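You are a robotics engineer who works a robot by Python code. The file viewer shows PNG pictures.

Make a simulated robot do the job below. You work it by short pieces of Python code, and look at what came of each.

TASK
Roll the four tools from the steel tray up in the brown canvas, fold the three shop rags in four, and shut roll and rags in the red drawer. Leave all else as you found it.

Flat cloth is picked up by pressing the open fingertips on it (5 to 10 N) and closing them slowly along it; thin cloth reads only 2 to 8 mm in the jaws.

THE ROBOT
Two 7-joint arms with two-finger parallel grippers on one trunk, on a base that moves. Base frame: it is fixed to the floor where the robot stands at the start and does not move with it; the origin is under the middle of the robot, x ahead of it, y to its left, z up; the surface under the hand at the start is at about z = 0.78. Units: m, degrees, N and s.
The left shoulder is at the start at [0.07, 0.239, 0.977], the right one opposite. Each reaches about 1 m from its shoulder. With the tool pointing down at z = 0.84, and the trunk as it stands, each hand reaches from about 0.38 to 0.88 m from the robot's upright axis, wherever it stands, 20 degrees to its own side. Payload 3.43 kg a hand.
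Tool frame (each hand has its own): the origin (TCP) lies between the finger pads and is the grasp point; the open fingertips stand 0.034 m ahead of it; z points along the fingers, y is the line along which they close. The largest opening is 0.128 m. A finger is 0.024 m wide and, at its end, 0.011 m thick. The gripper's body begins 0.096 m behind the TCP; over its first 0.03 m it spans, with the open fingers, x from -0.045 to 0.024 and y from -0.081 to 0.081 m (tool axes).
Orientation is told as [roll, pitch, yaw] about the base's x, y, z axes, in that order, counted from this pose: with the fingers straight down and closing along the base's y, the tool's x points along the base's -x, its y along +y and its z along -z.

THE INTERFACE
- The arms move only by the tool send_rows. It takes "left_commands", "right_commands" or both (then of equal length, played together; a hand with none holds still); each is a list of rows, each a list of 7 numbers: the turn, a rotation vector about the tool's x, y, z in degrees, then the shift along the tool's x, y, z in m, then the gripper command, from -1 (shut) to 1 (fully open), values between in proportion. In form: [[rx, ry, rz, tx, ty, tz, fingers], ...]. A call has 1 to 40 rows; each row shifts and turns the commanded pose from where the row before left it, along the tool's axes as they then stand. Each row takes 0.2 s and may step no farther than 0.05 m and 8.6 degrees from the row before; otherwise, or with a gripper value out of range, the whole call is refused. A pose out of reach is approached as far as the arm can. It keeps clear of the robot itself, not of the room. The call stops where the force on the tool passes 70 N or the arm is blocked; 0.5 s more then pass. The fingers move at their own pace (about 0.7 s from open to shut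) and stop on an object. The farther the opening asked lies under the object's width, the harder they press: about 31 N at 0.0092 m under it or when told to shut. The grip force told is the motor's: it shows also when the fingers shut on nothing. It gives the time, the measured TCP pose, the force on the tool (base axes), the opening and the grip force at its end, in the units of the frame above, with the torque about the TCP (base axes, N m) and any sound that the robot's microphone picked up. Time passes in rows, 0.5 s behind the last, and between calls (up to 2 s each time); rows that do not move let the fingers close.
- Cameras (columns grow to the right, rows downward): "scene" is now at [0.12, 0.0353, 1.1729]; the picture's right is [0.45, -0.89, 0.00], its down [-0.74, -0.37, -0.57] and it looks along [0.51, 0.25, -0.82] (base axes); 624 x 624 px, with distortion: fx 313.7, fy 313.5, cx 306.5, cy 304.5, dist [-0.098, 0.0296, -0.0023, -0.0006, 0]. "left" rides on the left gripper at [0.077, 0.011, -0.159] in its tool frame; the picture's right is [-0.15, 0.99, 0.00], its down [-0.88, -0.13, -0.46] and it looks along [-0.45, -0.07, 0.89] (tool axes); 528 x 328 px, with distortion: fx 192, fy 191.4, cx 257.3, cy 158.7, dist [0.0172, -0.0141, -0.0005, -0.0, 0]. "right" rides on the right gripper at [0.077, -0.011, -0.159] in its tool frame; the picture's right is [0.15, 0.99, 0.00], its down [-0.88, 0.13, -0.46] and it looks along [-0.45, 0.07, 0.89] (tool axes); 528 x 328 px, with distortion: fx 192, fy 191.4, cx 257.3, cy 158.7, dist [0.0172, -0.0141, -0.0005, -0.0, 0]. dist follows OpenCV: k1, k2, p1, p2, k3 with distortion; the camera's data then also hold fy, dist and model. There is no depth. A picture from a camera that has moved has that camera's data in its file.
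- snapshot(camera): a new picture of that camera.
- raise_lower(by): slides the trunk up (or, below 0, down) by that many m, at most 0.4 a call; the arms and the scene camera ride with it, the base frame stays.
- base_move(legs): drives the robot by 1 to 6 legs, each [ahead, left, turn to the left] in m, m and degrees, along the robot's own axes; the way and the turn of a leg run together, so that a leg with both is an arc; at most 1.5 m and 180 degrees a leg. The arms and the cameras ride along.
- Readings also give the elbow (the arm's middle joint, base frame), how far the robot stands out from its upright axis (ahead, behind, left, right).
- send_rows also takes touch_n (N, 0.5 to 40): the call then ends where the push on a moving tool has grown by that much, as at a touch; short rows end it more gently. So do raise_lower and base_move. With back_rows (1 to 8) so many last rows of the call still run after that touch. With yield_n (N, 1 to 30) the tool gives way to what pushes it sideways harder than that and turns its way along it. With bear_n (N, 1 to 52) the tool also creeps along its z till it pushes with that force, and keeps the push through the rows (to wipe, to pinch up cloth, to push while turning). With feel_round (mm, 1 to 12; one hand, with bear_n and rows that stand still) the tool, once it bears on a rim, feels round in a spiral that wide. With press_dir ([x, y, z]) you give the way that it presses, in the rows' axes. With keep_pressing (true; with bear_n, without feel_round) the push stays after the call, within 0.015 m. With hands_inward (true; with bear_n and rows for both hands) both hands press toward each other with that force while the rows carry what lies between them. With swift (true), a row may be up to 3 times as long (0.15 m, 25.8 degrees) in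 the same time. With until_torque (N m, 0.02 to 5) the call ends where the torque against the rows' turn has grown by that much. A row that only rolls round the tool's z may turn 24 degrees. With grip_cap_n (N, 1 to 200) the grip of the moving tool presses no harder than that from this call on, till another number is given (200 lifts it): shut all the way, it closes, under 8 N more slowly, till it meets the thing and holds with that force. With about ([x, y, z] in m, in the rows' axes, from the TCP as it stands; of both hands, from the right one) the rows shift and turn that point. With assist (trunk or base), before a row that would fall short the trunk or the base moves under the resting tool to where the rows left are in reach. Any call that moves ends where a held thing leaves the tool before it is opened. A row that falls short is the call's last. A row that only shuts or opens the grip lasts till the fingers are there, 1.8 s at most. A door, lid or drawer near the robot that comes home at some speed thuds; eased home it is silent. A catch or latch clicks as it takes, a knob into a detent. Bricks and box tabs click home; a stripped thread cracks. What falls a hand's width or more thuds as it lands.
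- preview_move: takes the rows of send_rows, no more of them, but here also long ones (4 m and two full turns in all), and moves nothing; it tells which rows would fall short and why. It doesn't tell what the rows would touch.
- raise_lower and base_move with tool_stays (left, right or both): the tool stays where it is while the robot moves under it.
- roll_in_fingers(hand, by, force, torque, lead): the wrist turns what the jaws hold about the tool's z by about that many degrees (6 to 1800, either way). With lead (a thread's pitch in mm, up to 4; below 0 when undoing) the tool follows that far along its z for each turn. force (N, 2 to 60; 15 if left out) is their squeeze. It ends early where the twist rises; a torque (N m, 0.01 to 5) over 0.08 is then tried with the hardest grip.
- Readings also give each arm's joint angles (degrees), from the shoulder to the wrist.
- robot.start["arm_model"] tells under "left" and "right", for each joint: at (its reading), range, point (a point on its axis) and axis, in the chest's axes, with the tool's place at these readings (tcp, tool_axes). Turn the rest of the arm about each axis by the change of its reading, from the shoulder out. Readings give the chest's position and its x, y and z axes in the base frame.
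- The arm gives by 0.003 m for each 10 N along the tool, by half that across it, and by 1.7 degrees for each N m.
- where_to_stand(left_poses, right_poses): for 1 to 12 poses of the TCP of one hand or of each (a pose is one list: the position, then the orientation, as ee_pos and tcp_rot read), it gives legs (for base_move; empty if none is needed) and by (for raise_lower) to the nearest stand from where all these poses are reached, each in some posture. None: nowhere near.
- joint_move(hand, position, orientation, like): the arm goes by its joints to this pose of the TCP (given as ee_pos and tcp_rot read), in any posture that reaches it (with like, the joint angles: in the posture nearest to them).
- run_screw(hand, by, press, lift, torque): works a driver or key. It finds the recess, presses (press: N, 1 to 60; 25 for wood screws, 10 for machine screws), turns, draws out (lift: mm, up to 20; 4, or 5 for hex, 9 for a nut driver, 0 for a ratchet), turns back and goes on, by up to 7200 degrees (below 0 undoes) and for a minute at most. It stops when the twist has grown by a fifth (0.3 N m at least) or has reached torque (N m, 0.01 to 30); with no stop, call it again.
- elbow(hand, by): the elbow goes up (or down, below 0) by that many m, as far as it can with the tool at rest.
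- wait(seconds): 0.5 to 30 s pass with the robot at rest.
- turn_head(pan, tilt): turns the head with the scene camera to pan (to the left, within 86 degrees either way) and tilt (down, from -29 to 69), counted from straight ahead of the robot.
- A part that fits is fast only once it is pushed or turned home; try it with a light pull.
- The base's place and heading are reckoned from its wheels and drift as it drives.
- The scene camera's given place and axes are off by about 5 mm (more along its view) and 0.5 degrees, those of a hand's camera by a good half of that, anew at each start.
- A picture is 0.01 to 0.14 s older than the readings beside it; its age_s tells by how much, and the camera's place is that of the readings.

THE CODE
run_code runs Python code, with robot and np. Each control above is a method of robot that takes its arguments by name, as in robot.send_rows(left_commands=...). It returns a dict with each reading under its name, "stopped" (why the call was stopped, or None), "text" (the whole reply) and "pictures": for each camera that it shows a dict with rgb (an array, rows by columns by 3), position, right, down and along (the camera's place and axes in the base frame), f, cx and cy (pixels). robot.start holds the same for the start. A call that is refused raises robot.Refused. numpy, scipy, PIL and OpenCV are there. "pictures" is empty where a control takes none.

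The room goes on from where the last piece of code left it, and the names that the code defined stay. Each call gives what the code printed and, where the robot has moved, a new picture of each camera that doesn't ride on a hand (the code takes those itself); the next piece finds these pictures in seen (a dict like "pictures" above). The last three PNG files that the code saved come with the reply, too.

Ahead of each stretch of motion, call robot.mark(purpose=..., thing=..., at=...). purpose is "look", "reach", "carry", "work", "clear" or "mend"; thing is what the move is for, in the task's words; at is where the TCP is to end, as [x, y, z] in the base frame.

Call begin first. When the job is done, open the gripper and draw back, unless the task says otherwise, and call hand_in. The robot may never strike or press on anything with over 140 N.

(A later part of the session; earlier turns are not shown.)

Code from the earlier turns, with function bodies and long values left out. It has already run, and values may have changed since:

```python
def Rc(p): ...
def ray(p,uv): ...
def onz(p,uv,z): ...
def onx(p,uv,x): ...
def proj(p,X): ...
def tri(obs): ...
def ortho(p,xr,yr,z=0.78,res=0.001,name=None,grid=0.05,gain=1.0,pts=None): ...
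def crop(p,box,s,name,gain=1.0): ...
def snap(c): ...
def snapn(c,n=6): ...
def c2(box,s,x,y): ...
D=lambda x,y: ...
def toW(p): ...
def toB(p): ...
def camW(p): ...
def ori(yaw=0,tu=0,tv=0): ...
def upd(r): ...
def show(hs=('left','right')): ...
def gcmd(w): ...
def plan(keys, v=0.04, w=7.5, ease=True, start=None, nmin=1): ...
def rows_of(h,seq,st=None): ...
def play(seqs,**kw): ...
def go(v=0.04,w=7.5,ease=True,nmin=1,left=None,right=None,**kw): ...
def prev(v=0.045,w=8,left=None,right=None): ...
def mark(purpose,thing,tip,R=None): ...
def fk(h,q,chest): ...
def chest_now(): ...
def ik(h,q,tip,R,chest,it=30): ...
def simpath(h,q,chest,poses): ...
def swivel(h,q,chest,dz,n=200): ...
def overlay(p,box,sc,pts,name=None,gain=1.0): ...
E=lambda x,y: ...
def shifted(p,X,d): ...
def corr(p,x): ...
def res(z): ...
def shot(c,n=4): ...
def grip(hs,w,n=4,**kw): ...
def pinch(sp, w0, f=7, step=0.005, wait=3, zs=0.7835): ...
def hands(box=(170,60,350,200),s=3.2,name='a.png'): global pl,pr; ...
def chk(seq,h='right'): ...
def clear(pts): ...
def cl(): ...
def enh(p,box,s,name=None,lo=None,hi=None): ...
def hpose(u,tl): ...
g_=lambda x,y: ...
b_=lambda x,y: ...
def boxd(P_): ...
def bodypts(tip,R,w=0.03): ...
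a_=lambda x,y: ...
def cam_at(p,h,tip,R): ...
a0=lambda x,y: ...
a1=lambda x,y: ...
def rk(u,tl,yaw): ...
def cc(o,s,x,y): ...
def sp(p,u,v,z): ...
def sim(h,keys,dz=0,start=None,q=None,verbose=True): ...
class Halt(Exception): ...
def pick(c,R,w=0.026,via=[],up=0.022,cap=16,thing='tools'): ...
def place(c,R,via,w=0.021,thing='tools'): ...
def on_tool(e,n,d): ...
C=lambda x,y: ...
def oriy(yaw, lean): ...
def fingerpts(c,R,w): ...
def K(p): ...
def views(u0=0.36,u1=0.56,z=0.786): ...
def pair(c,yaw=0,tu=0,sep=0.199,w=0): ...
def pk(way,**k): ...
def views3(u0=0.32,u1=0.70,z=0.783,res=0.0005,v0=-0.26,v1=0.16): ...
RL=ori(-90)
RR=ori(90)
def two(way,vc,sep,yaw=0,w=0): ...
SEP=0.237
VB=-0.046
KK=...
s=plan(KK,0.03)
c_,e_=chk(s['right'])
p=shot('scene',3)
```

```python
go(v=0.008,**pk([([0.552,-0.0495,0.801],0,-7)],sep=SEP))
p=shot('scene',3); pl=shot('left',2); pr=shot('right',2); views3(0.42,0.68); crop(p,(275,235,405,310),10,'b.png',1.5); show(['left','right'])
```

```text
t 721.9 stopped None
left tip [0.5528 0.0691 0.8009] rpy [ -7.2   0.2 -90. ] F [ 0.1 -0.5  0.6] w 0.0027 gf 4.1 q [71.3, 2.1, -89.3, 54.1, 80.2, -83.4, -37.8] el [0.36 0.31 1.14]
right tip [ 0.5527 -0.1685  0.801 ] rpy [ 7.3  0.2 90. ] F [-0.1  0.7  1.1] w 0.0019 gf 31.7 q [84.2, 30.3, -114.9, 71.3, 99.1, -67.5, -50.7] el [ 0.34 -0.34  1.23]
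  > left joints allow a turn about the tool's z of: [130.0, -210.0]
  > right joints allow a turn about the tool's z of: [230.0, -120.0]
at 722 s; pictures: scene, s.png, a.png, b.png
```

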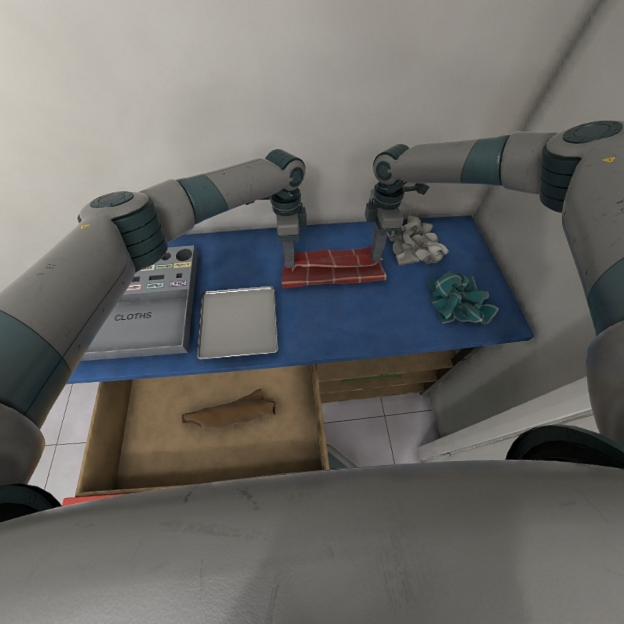

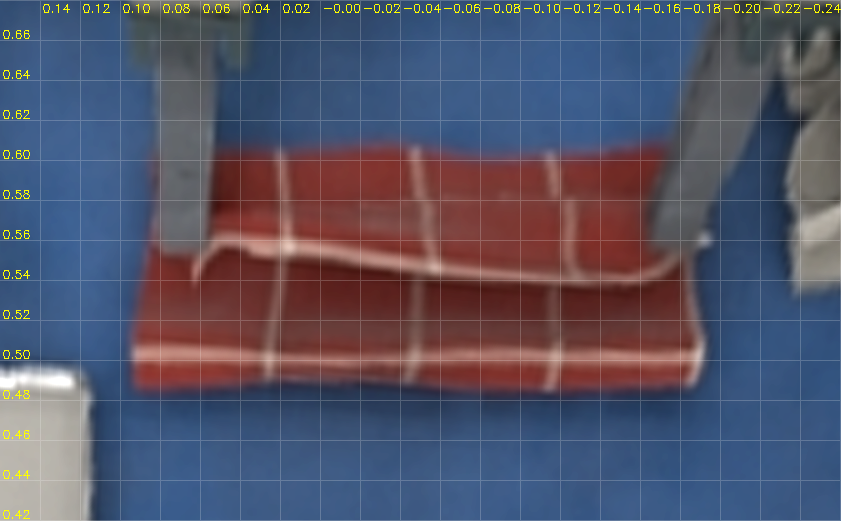

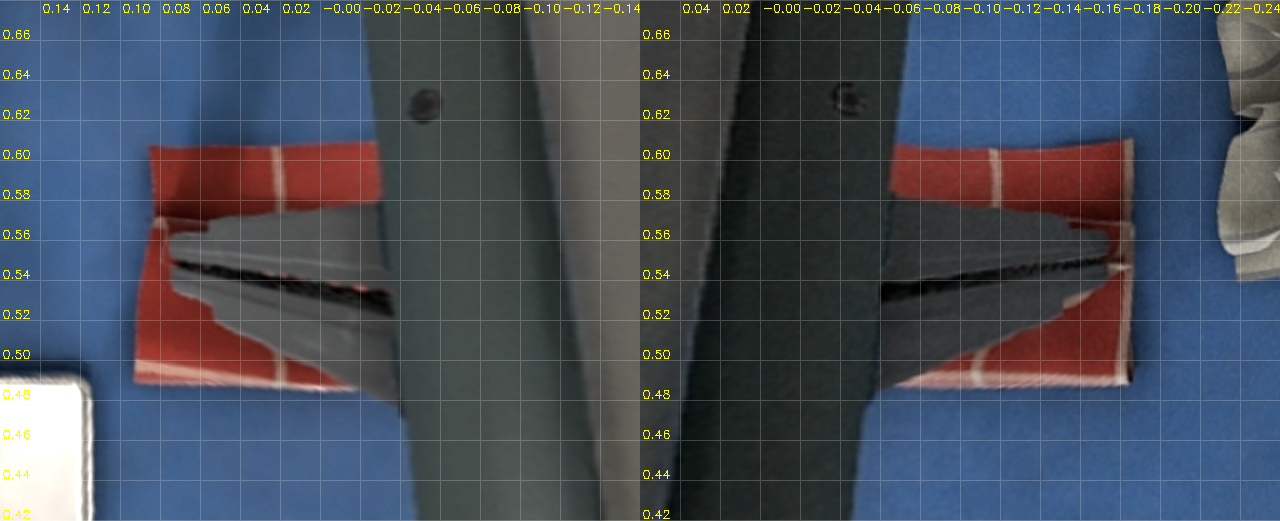

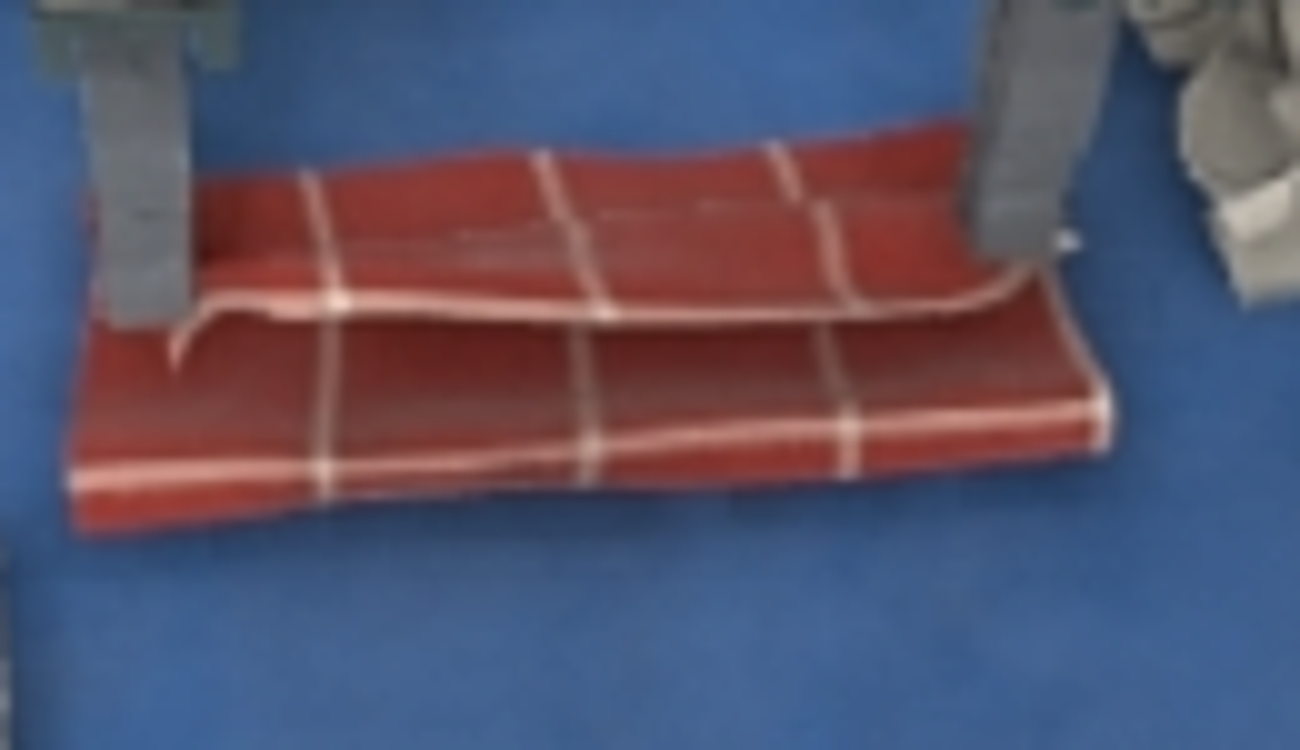

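```python
KK=pk([([0.52,-0.049,0.848],0,-3),([0.455,-0.048,0.884],0,0),([0.505,-0.049,0.858],0,-3),([0.538,-0.0495,0.825],0,-6),([0.549,-0.0495,0.80],0,-7)],sep=SEP)
s=plan(KK,0.03); c_,e_=chk(s['right']); assert c_>0.02
mark('mend','red shop rag',[0.549,-0.05-SEP/2,0.80],ori(90,-7))
go(v=0.018,**KK); show(['left','right'])
p=shot('scene',3); pl=shot('left',2); pr=shot('right',2); views3(0.42,0.68); crop(p,(275,235,405,310),10,'b.png',1.5)
```

```text
right clear 0.039 err 0.000 [  84.   30. -116.   72.   99.  -67.  -50.]
t 725.9 stopped None
left tip [0.5485 0.0687 0.7997] rpy [ -6.9  -0.1 -90. ] F [-0.2 -0.3  0.6] w 0.0027 gf 3.9 q [72.0, 2.9, -91.2, 56.2, 81.5, -82.1, -36.4] el [0.36 0.32 1.15]
right tip [ 0.549  -0.1675  0.8001] rpy [ 6.7 -0.3 90.1] F [-0.2  0.1  1. ] w 0.0019 gf 31.0 q [84.9, 30.9, -116.1, 73.2, 99.2, -65.9, -49.8] el [ 0.33 -0.34  1.23]
  > left joints allow a turn about the tool's z of: [130.0, -210.0]
  > right joints allow a turn about the tool's z of: [230.0, -120.0]
at 726 s; pictures: scene, s.png, a.png, b.png
```

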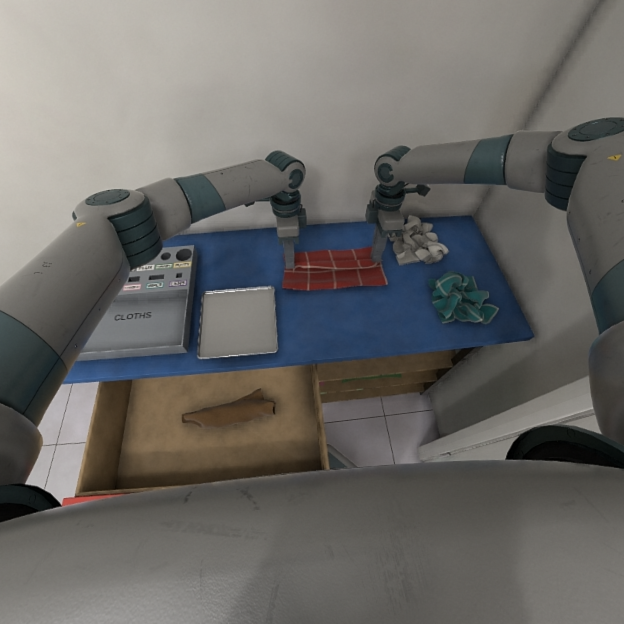

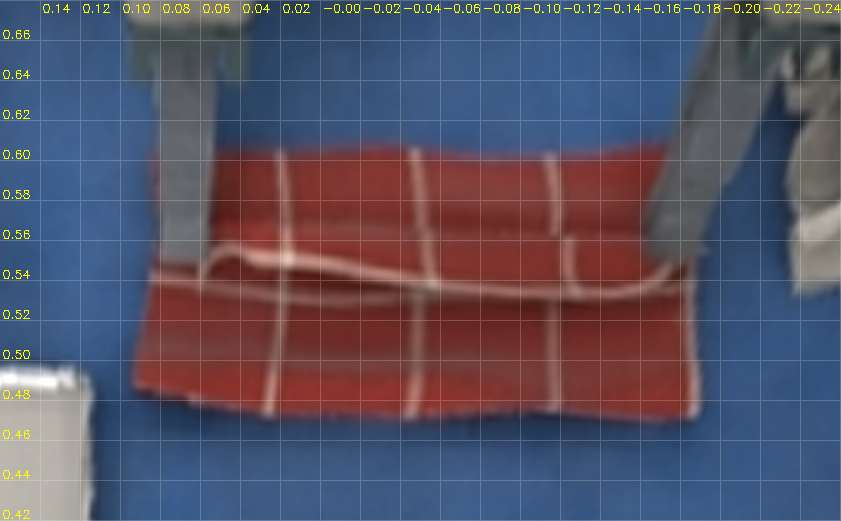

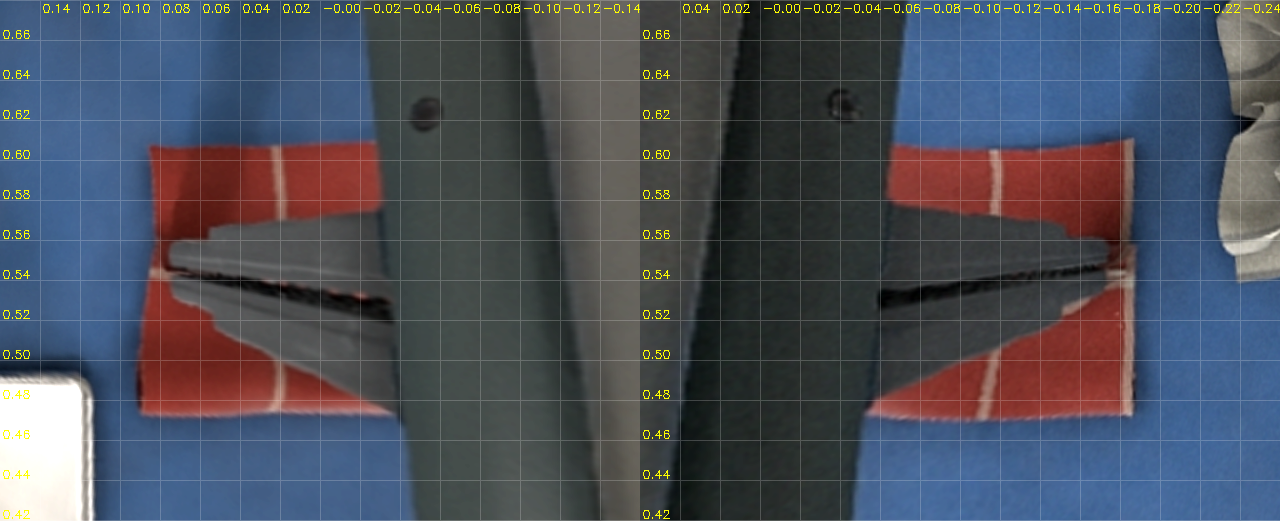

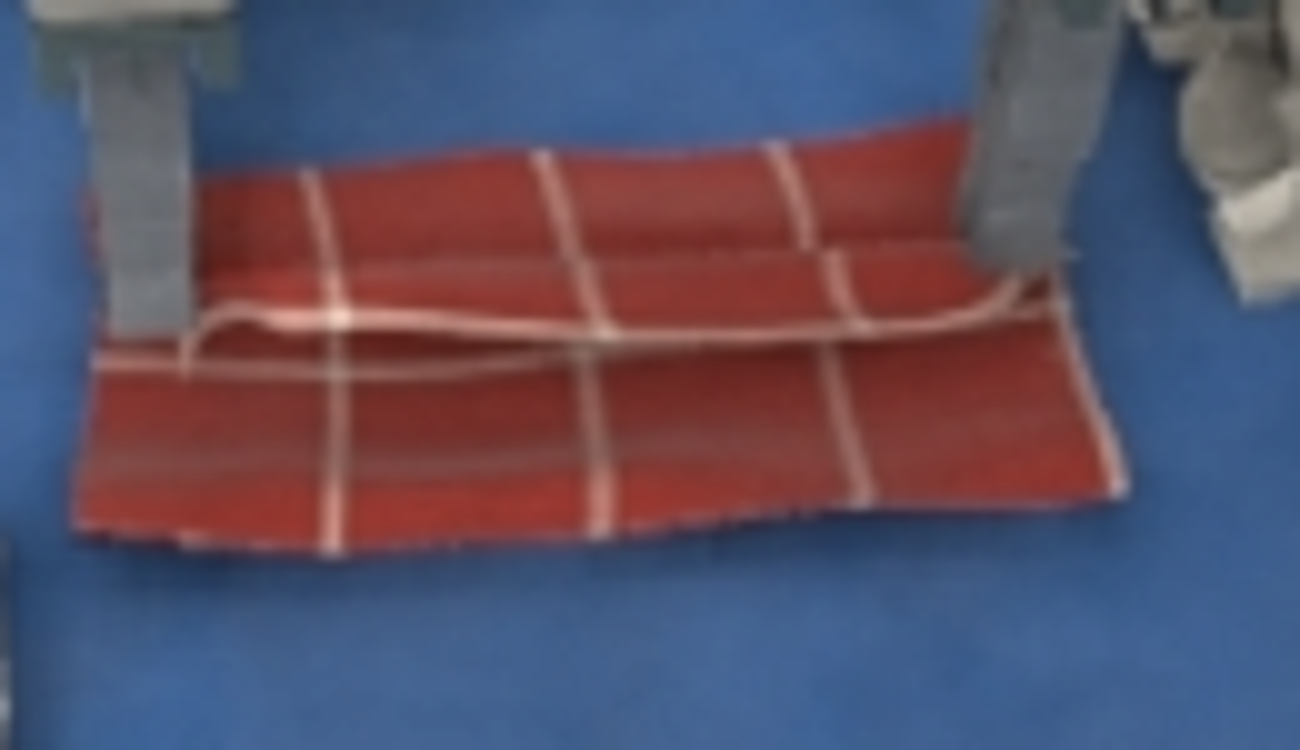

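```python
mark('clear','red shop rag',[0.60,-0.17,0.83],RR)
go(v=0.012,nmin=2,**pk([([0.556,-0.0495,0.80],0,-6)],sep=SEP,w=0.022))
go(v=0.02,**pk([([0.585,-0.0495,0.806],0,-3),([0.603,-0.0495,0.835],0,0)],sep=SEP+0.006,w=0.026))
p=shot('scene',3); crop(p,(275,235,405,310),10,'b.png',1.5)
Rr=ori(180)
KK=dict(left=[([0.57,0.12,0.88],ori(-90),0.04),([0.52,0.18,0.90],ori(-90),0.04)],right=[([0.565,-0.17,0.86],ori(135),0.043),([0.535,-0.17,0.83],Rr,0.043)])
s=plan(KK,0.03,12); c_,e_=chk(s['right']); print(max(bodypts(a,b,0.03)[:,0].max() for h in s for a,b,_ in s[h])); assert c_>0.02
mark('reach','red shop rag',[0.535,-0.17,0.83],Rr)
go(v=0.03,w=8.4,**KK); show(['left','right'])
p=shot('scene',3); pl=shot('left',2); pr=shot('right',2); views3(0.42,0.68)
```

```text
right clear 0.062 err 0.000 [  88.   36. -116.   86.   90.  -63. -129.]
0.6806904999633786
t 732.3 stopped None
left tip [0.5194 0.1807 0.8996] rpy [ -0.2  -0.3 -90. ] F [-0.  -0.6  0.3] w 0.0388 gf 0.1 q [78.4, 24.0, -89.2, 89.6, 79.5, -85.7, -24.5] el [0.35 0.47 1.2 ]
right tip [ 0.5347 -0.1692  0.8302] rpy [ -0.2   0.2 180. ] F [0.1 0.1 1. ] w 0.0418 gf 0.1 q [88.4, 36.8, -116.3, 87.3, 89.6, -62.3, -128.7] el [ 0.31 -0.38  1.26]
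  > left joints allow a turn about the tool's z of: [140.0, -200.0]
  > right joints allow a turn about the tool's z of: [300.0, -40.0]
at 732 s; pictures: scene, b.png, s.png, a.png
```

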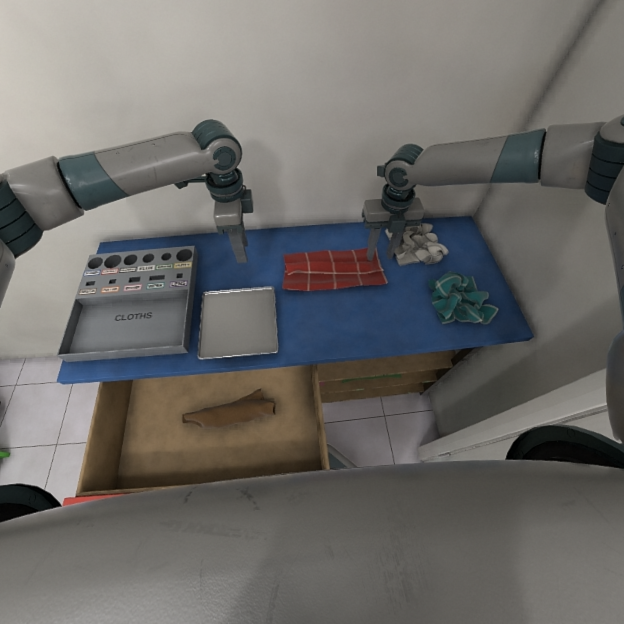

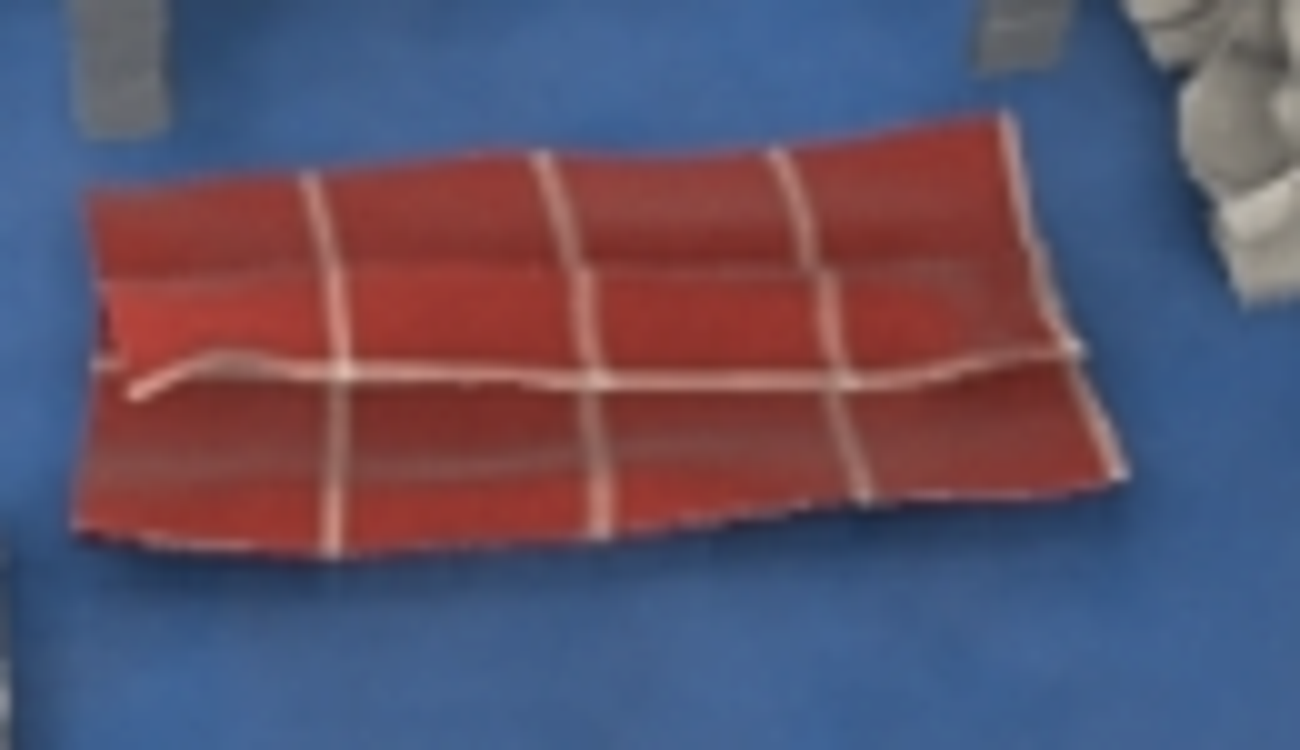

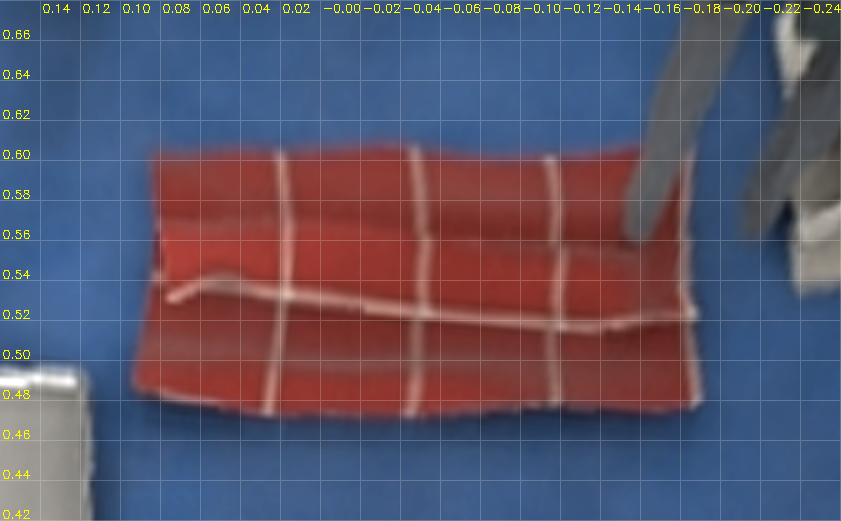

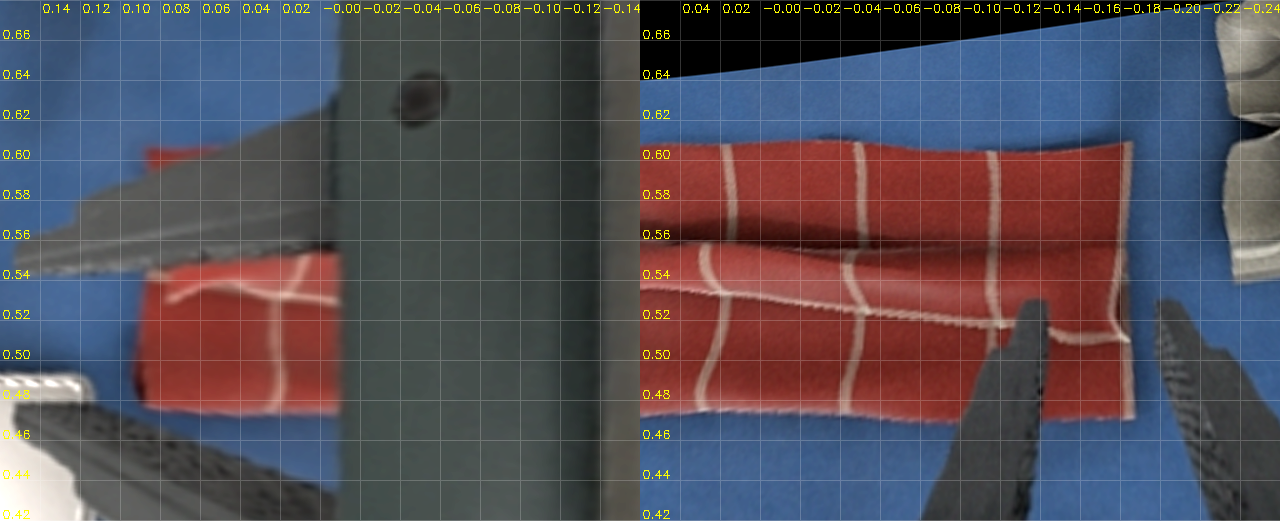

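```python
RL=ori(-90); RR=ori(90); cL=(0.591,0.068); cR=(0.593,-0.169)
KK=dict(left=[([0.575,0.10,0.86],RL,0.04),([*cL,0.81],RL,0.04)],right=[([0.57,-0.169,0.835],ori(125),0.04),([*cR,0.81],RR,0.04)])
c_,e_=chk(plan(KK,0.03,12)['right']); assert c_>0.02
mark('mend','red shop rag',[*cR,0.783],RR)
go(v=0.03,w=8.4,**KK)
pinch({'left':(cL,RL,-1),'right':(cR,RR,1)},0.04,f=6,step=0.005,wait=3)
go(v=0.01,left=[([0.572,0.068,0.789],RL,0),([0.568,0.068,0.815],RL,0)],right=[([0.574,-0.169,0.789],RR,0),([0.570,-0.169,0.815],RR,0)]); show(['left','right'])
p=shot('scene',3); crop(p,(275,225,405,310),9,'s.png',1.4); hands((170,60,360,200),5)
```

```text
right clear 0.067 err 0.000 [  85.   30. -115.   70.   96.  -62.  -50.]
t 745.8 stopped None
left tip [0.5739 0.0683 0.7823] rpy [ -0.3  -0.3 -90.1] F [ 2.3 -0.9  6. ] w 0.0 gf 23.8 q [70.5, 2.8, -91.1, 55.8, 74.9, -77.3, -35.5] el [0.36 0.32 1.14]
right tip [ 0.5756 -0.1666  0.7819] rpy [-0.2 -0.3 90.3] F [-0.2  2.5  6. ] w 0.0027 gf 5.1 q [83.6, 30.6, -116.9, 72.9, 93.5, -59.1, -47.2] el [ 0.33 -0.34  1.22]
  > left joints allow a turn about the tool's z of: [130.0, -230.0]
  > right joints allow a turn about the tool's z of: [220.0, -120.0]
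t 747.4 stopped None
left tip [0.5668 0.0679 0.8125] rpy [  0.    0.2 -89.7] F [-0.2 -0.4  0. ] w 0.0 gf 24.1 q [72.4, 4.7, -90.3, 62.0, 74.8, -80.3, -31.3] el [0.36 0.33 1.15]
right tip [ 0.5696 -0.1707  0.8121] rpy [ 0.4  0.4 89.9] F [-0.   0.3  0.8] w 0.0027 gf 4.8 q [86.5, 32.4, -116.4, 76.8, 93.4, -62.2, -45.2] el [ 0.33 -0.35  1.24]
  > left joints allow a turn about the tool's z of: [140.0, -210.0]
  > right joints allow a turn about the tool's z of: [220.0, -120.0]
at 747 s; pictures: scene, s.png, a.png
```

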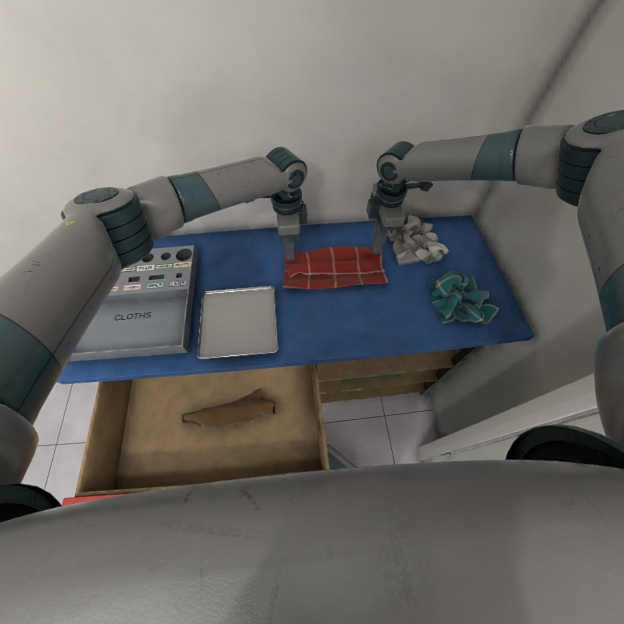

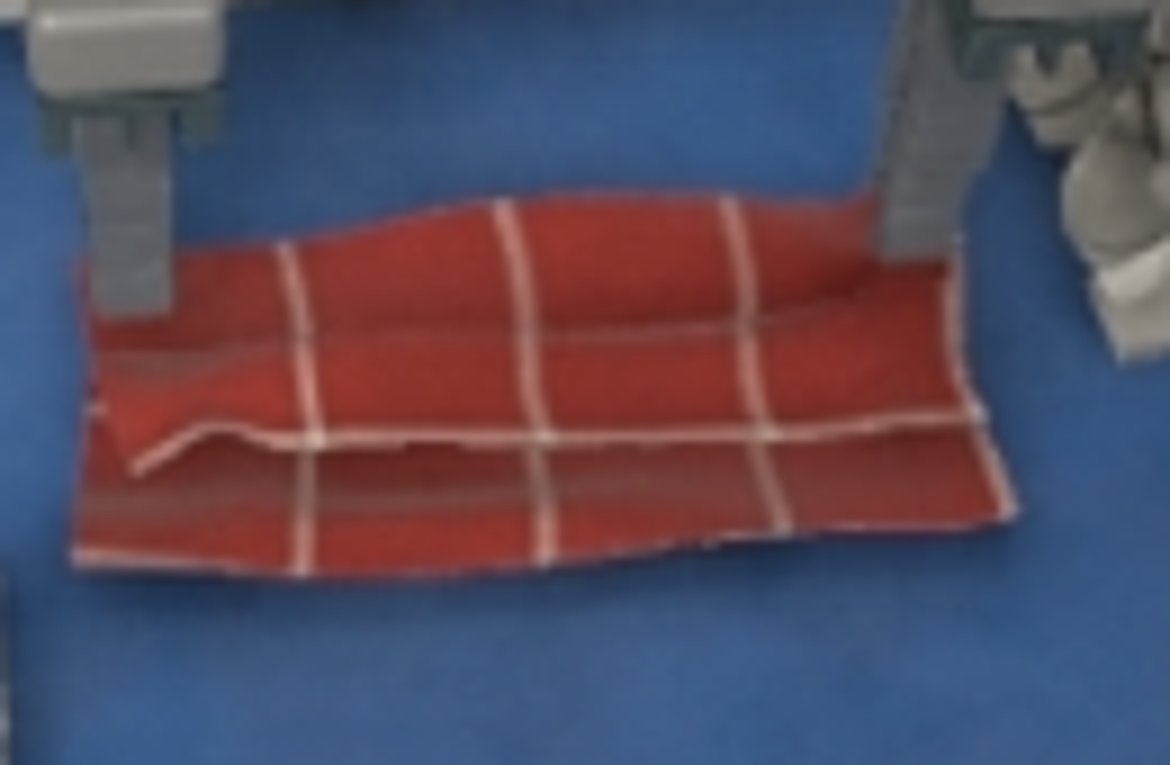

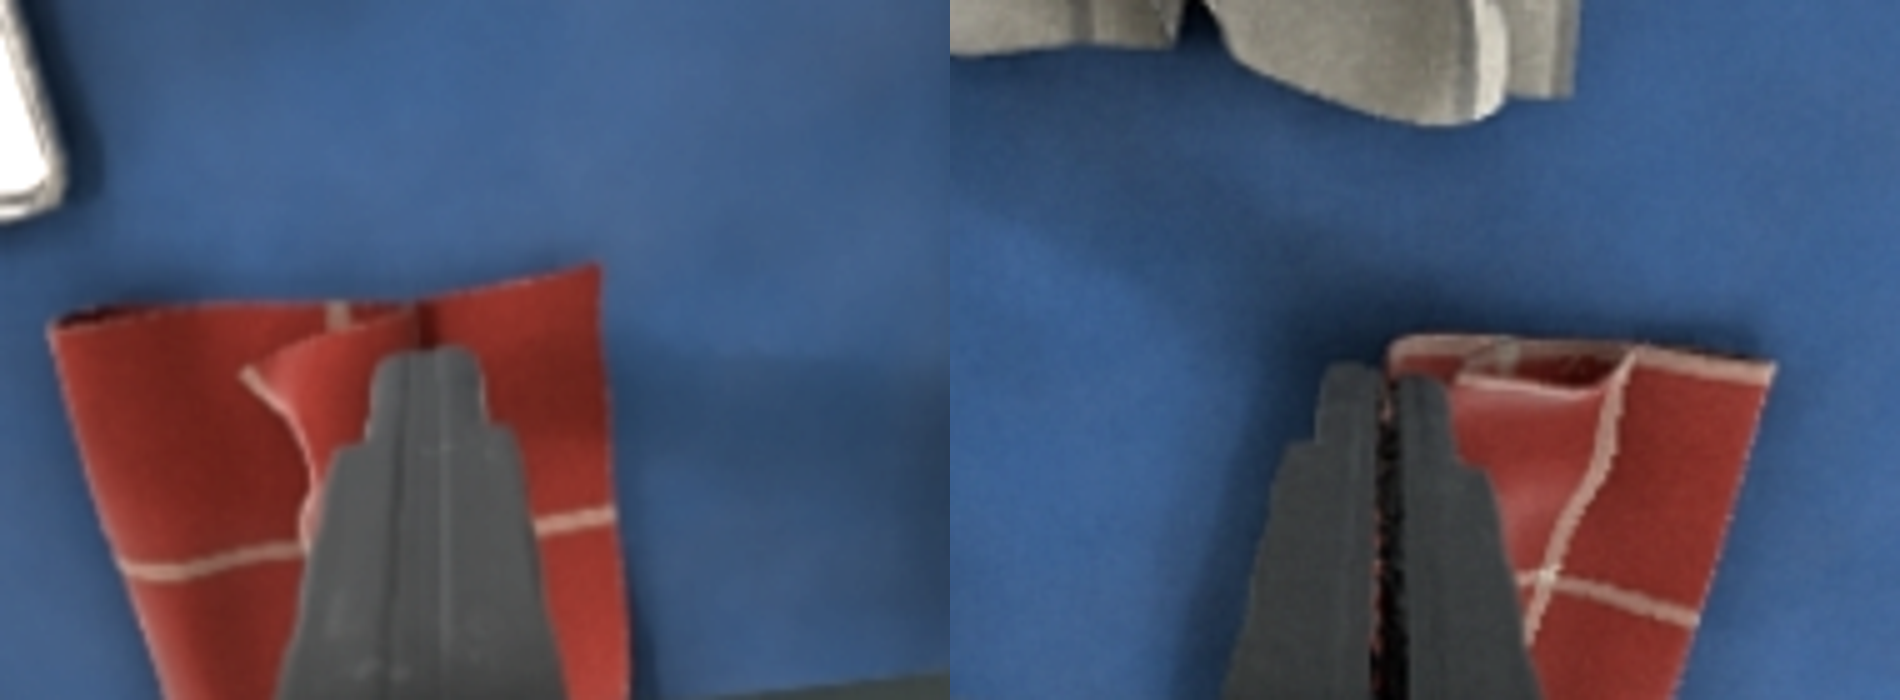

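```python
ortho(pl,(0.50,0.64),(-0.02,0.12),z=0.782,res=0.0002,grid=0.02,gain=1.5,name='a.png')
ortho(p,(0.50,0.64),(-0.02,0.12),z=0.782,res=0.0002,grid=0.02,gain=1.5,name='s.png')
```

```text
at 747 s; pictures: a.png, s.png
```

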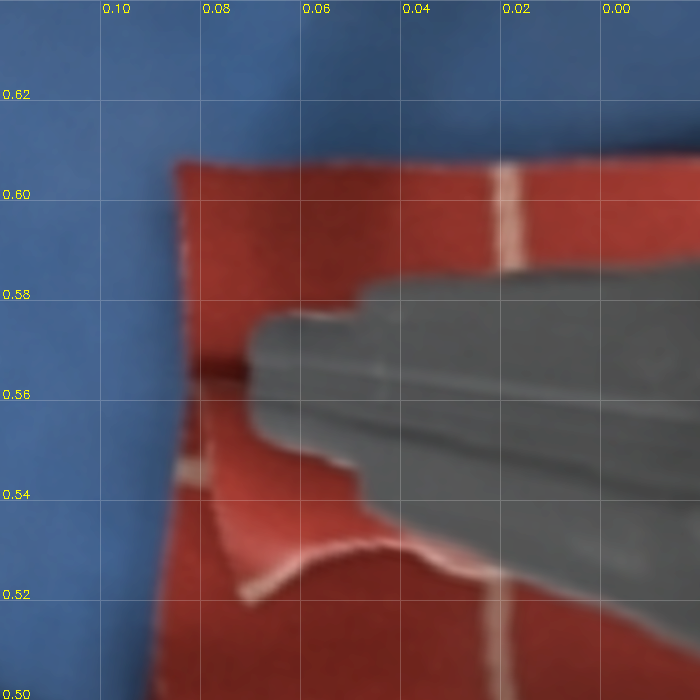

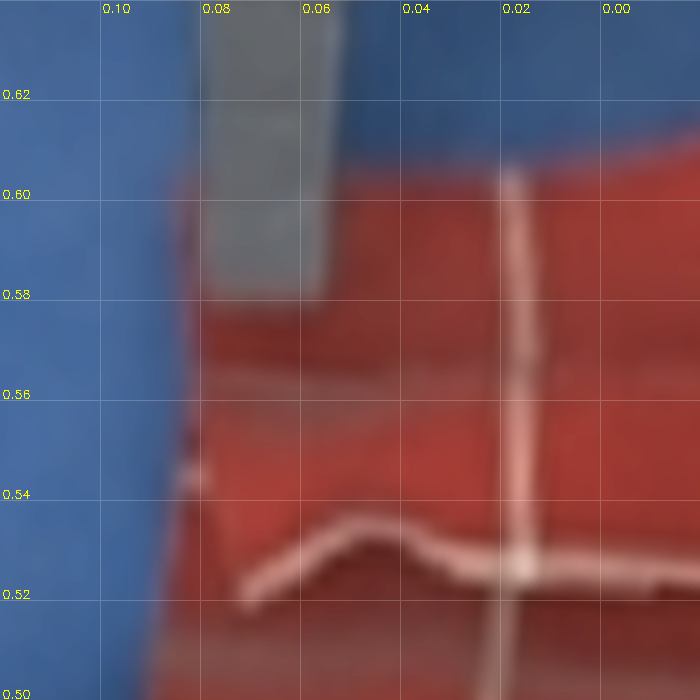

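```python
Rl=ori(-90,-2); cL=(0.5925,0.068)
mark('mend','red shop rag',[*cL,0.783],Rl)
go(v=0.02,left=[([*cL,0.80],Rl,0.036)])
pinch({'left':(cL,Rl,-1)},0.036,f=8,step=0.005,wait=3)
pl=shot('left',2); crop(pl,(170,60,360,200),5,'a.png',1.5)
```

```text
t 752.8 stopped None
left tip [0.5785 0.0667 0.7814] rpy [ -1.8  -0.4 -89.6] F [ 3.2 -1.6  8.2] w 0.0 gf 24.5 q [69.8, 1.2, -89.0, 51.5, 75.1, -78.7, -38.4] el [0.35 0.31 1.13]
  > left joints allow a turn about the tool's z of: [130.0, -220.0]
at 753 s; pictures: scene, a.png
```

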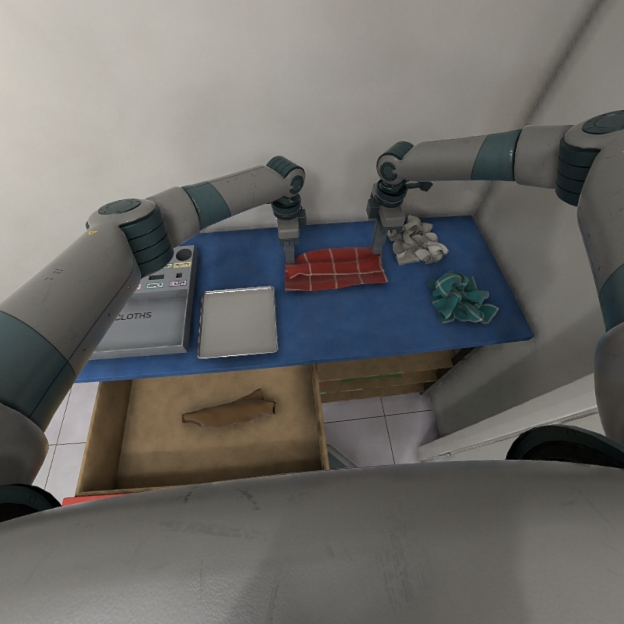

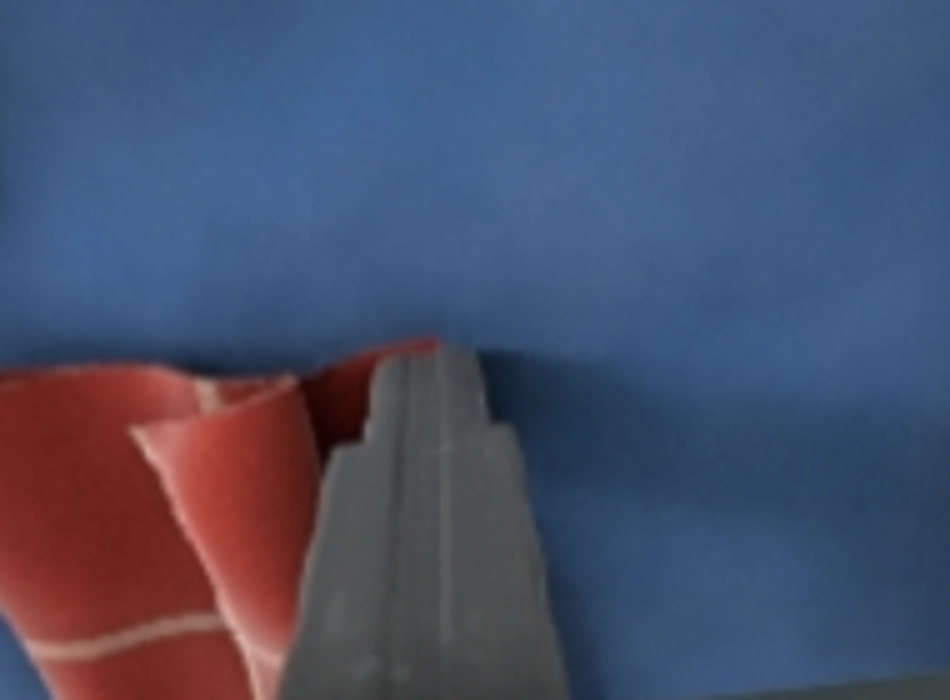

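```python
mark('mend','red shop rag',[0.595,0.07,0.82],RL)
go(v=0.01,left=[([0.602,0.069,0.7815],ori(-90,-1),0),([0.604,0.069,0.79],RL,0.0),([0.59,0.069,0.825],RL,0.044)]); show(['left','right'])
p=shot('scene',3); pl=shot('left',3); crop(p,(275,225,405,310),9,'s.png',1.4)
ortho(pl,(0.46,0.66),(-0.06,0.14),z=0.782,res=0.00025,grid=0.02,gain=1.5,name='a.png')
```

```text
t 755.0 stopped None
left tip [0.5885 0.0699 0.8212] rpy [ -0.2   0.5 -90.1] F [-0.2 -0.1  0.4] w 0.0441 gf 0.0 q [72.6, 2.5, -87.7, 55.5, 74.4, -81.8, -36.6] el [0.36 0.32 1.15]
right tip [ 0.5697 -0.1706  0.8121] rpy [ 0.4  0.4 89.9] F [0.  0.6 0.5] w 0.0027 gf 4.5 q [86.5, 32.3, -116.4, 76.8, 93.4, -62.3, -45.2] el [ 0.33 -0.35  1.24]
  > left joints allow a turn about the tool's z of: [130.0, -240.0]
at 755 s; pictures: scene, s.png, a.png
```

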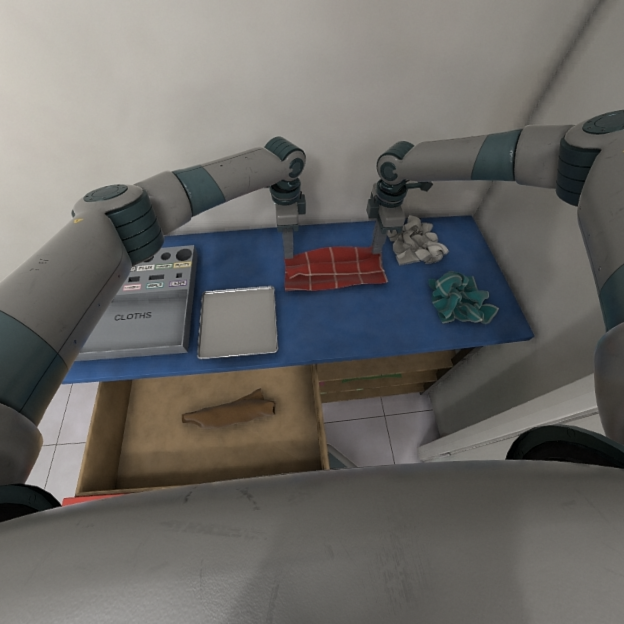

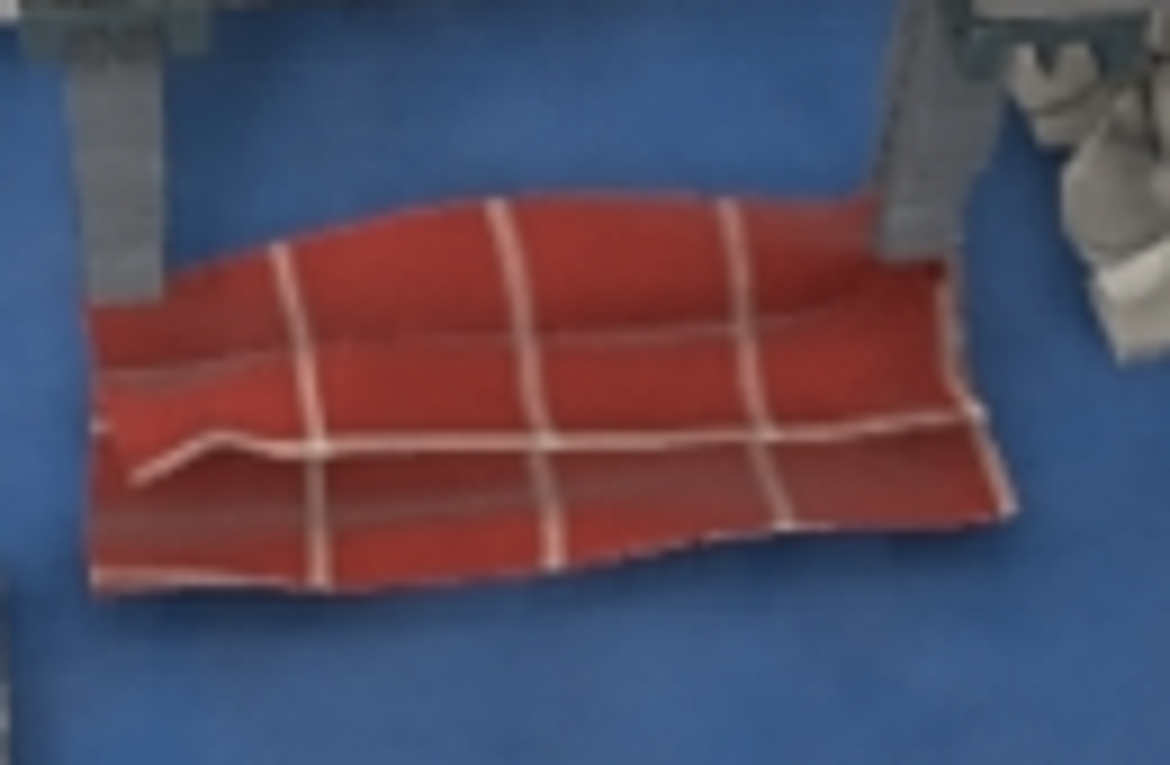

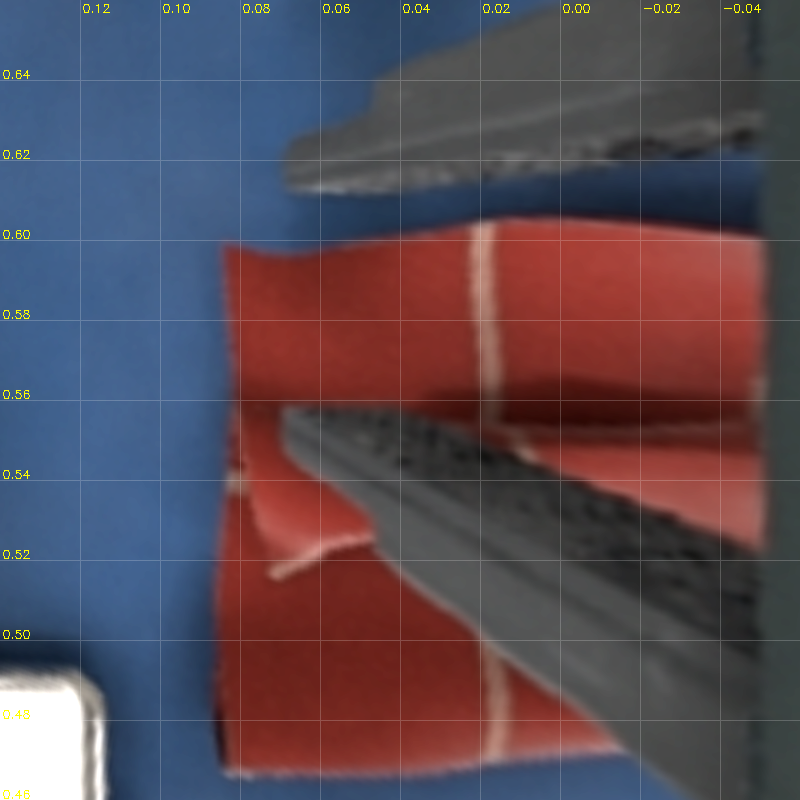

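```python
mark('work','red shop rag',[0.56,-0.16,0.875],RR)
go(v=0.02,right=[([0.562,-0.158,0.875],RR,0)]); show(['right'])
p=shot('scene',3); pl=shot('left',3); crop(p,(275,215,405,310),9,'s.png',1.4)
ortho(pl,(0.46,0.66),(-0.06,0.14),z=0.782,res=0.00025,grid=0.02,gain=1.5,name='a.png')
ortho(p,(0.46,0.66),(-0.06,0.14),z=0.782,res=0.00025,grid=0.02,gain=1.5,name='b.png')
```

```text
t 756.4 stopped None
right tip [ 0.5619 -0.1578  0.8751] rpy [-0.1 -0.1 89.9] F [-0.5  0.4  0.7] w 0.0027 gf 4.5 q [92.2, 34.3, -115.5, 83.8, 94.4, -65.8, -41.4] el [ 0.33 -0.37  1.28]
  > right joints allow a turn about the tool's z of: [220.0, -130.0]
at 757 s; pictures: scene, s.png, a.png, b.png
```

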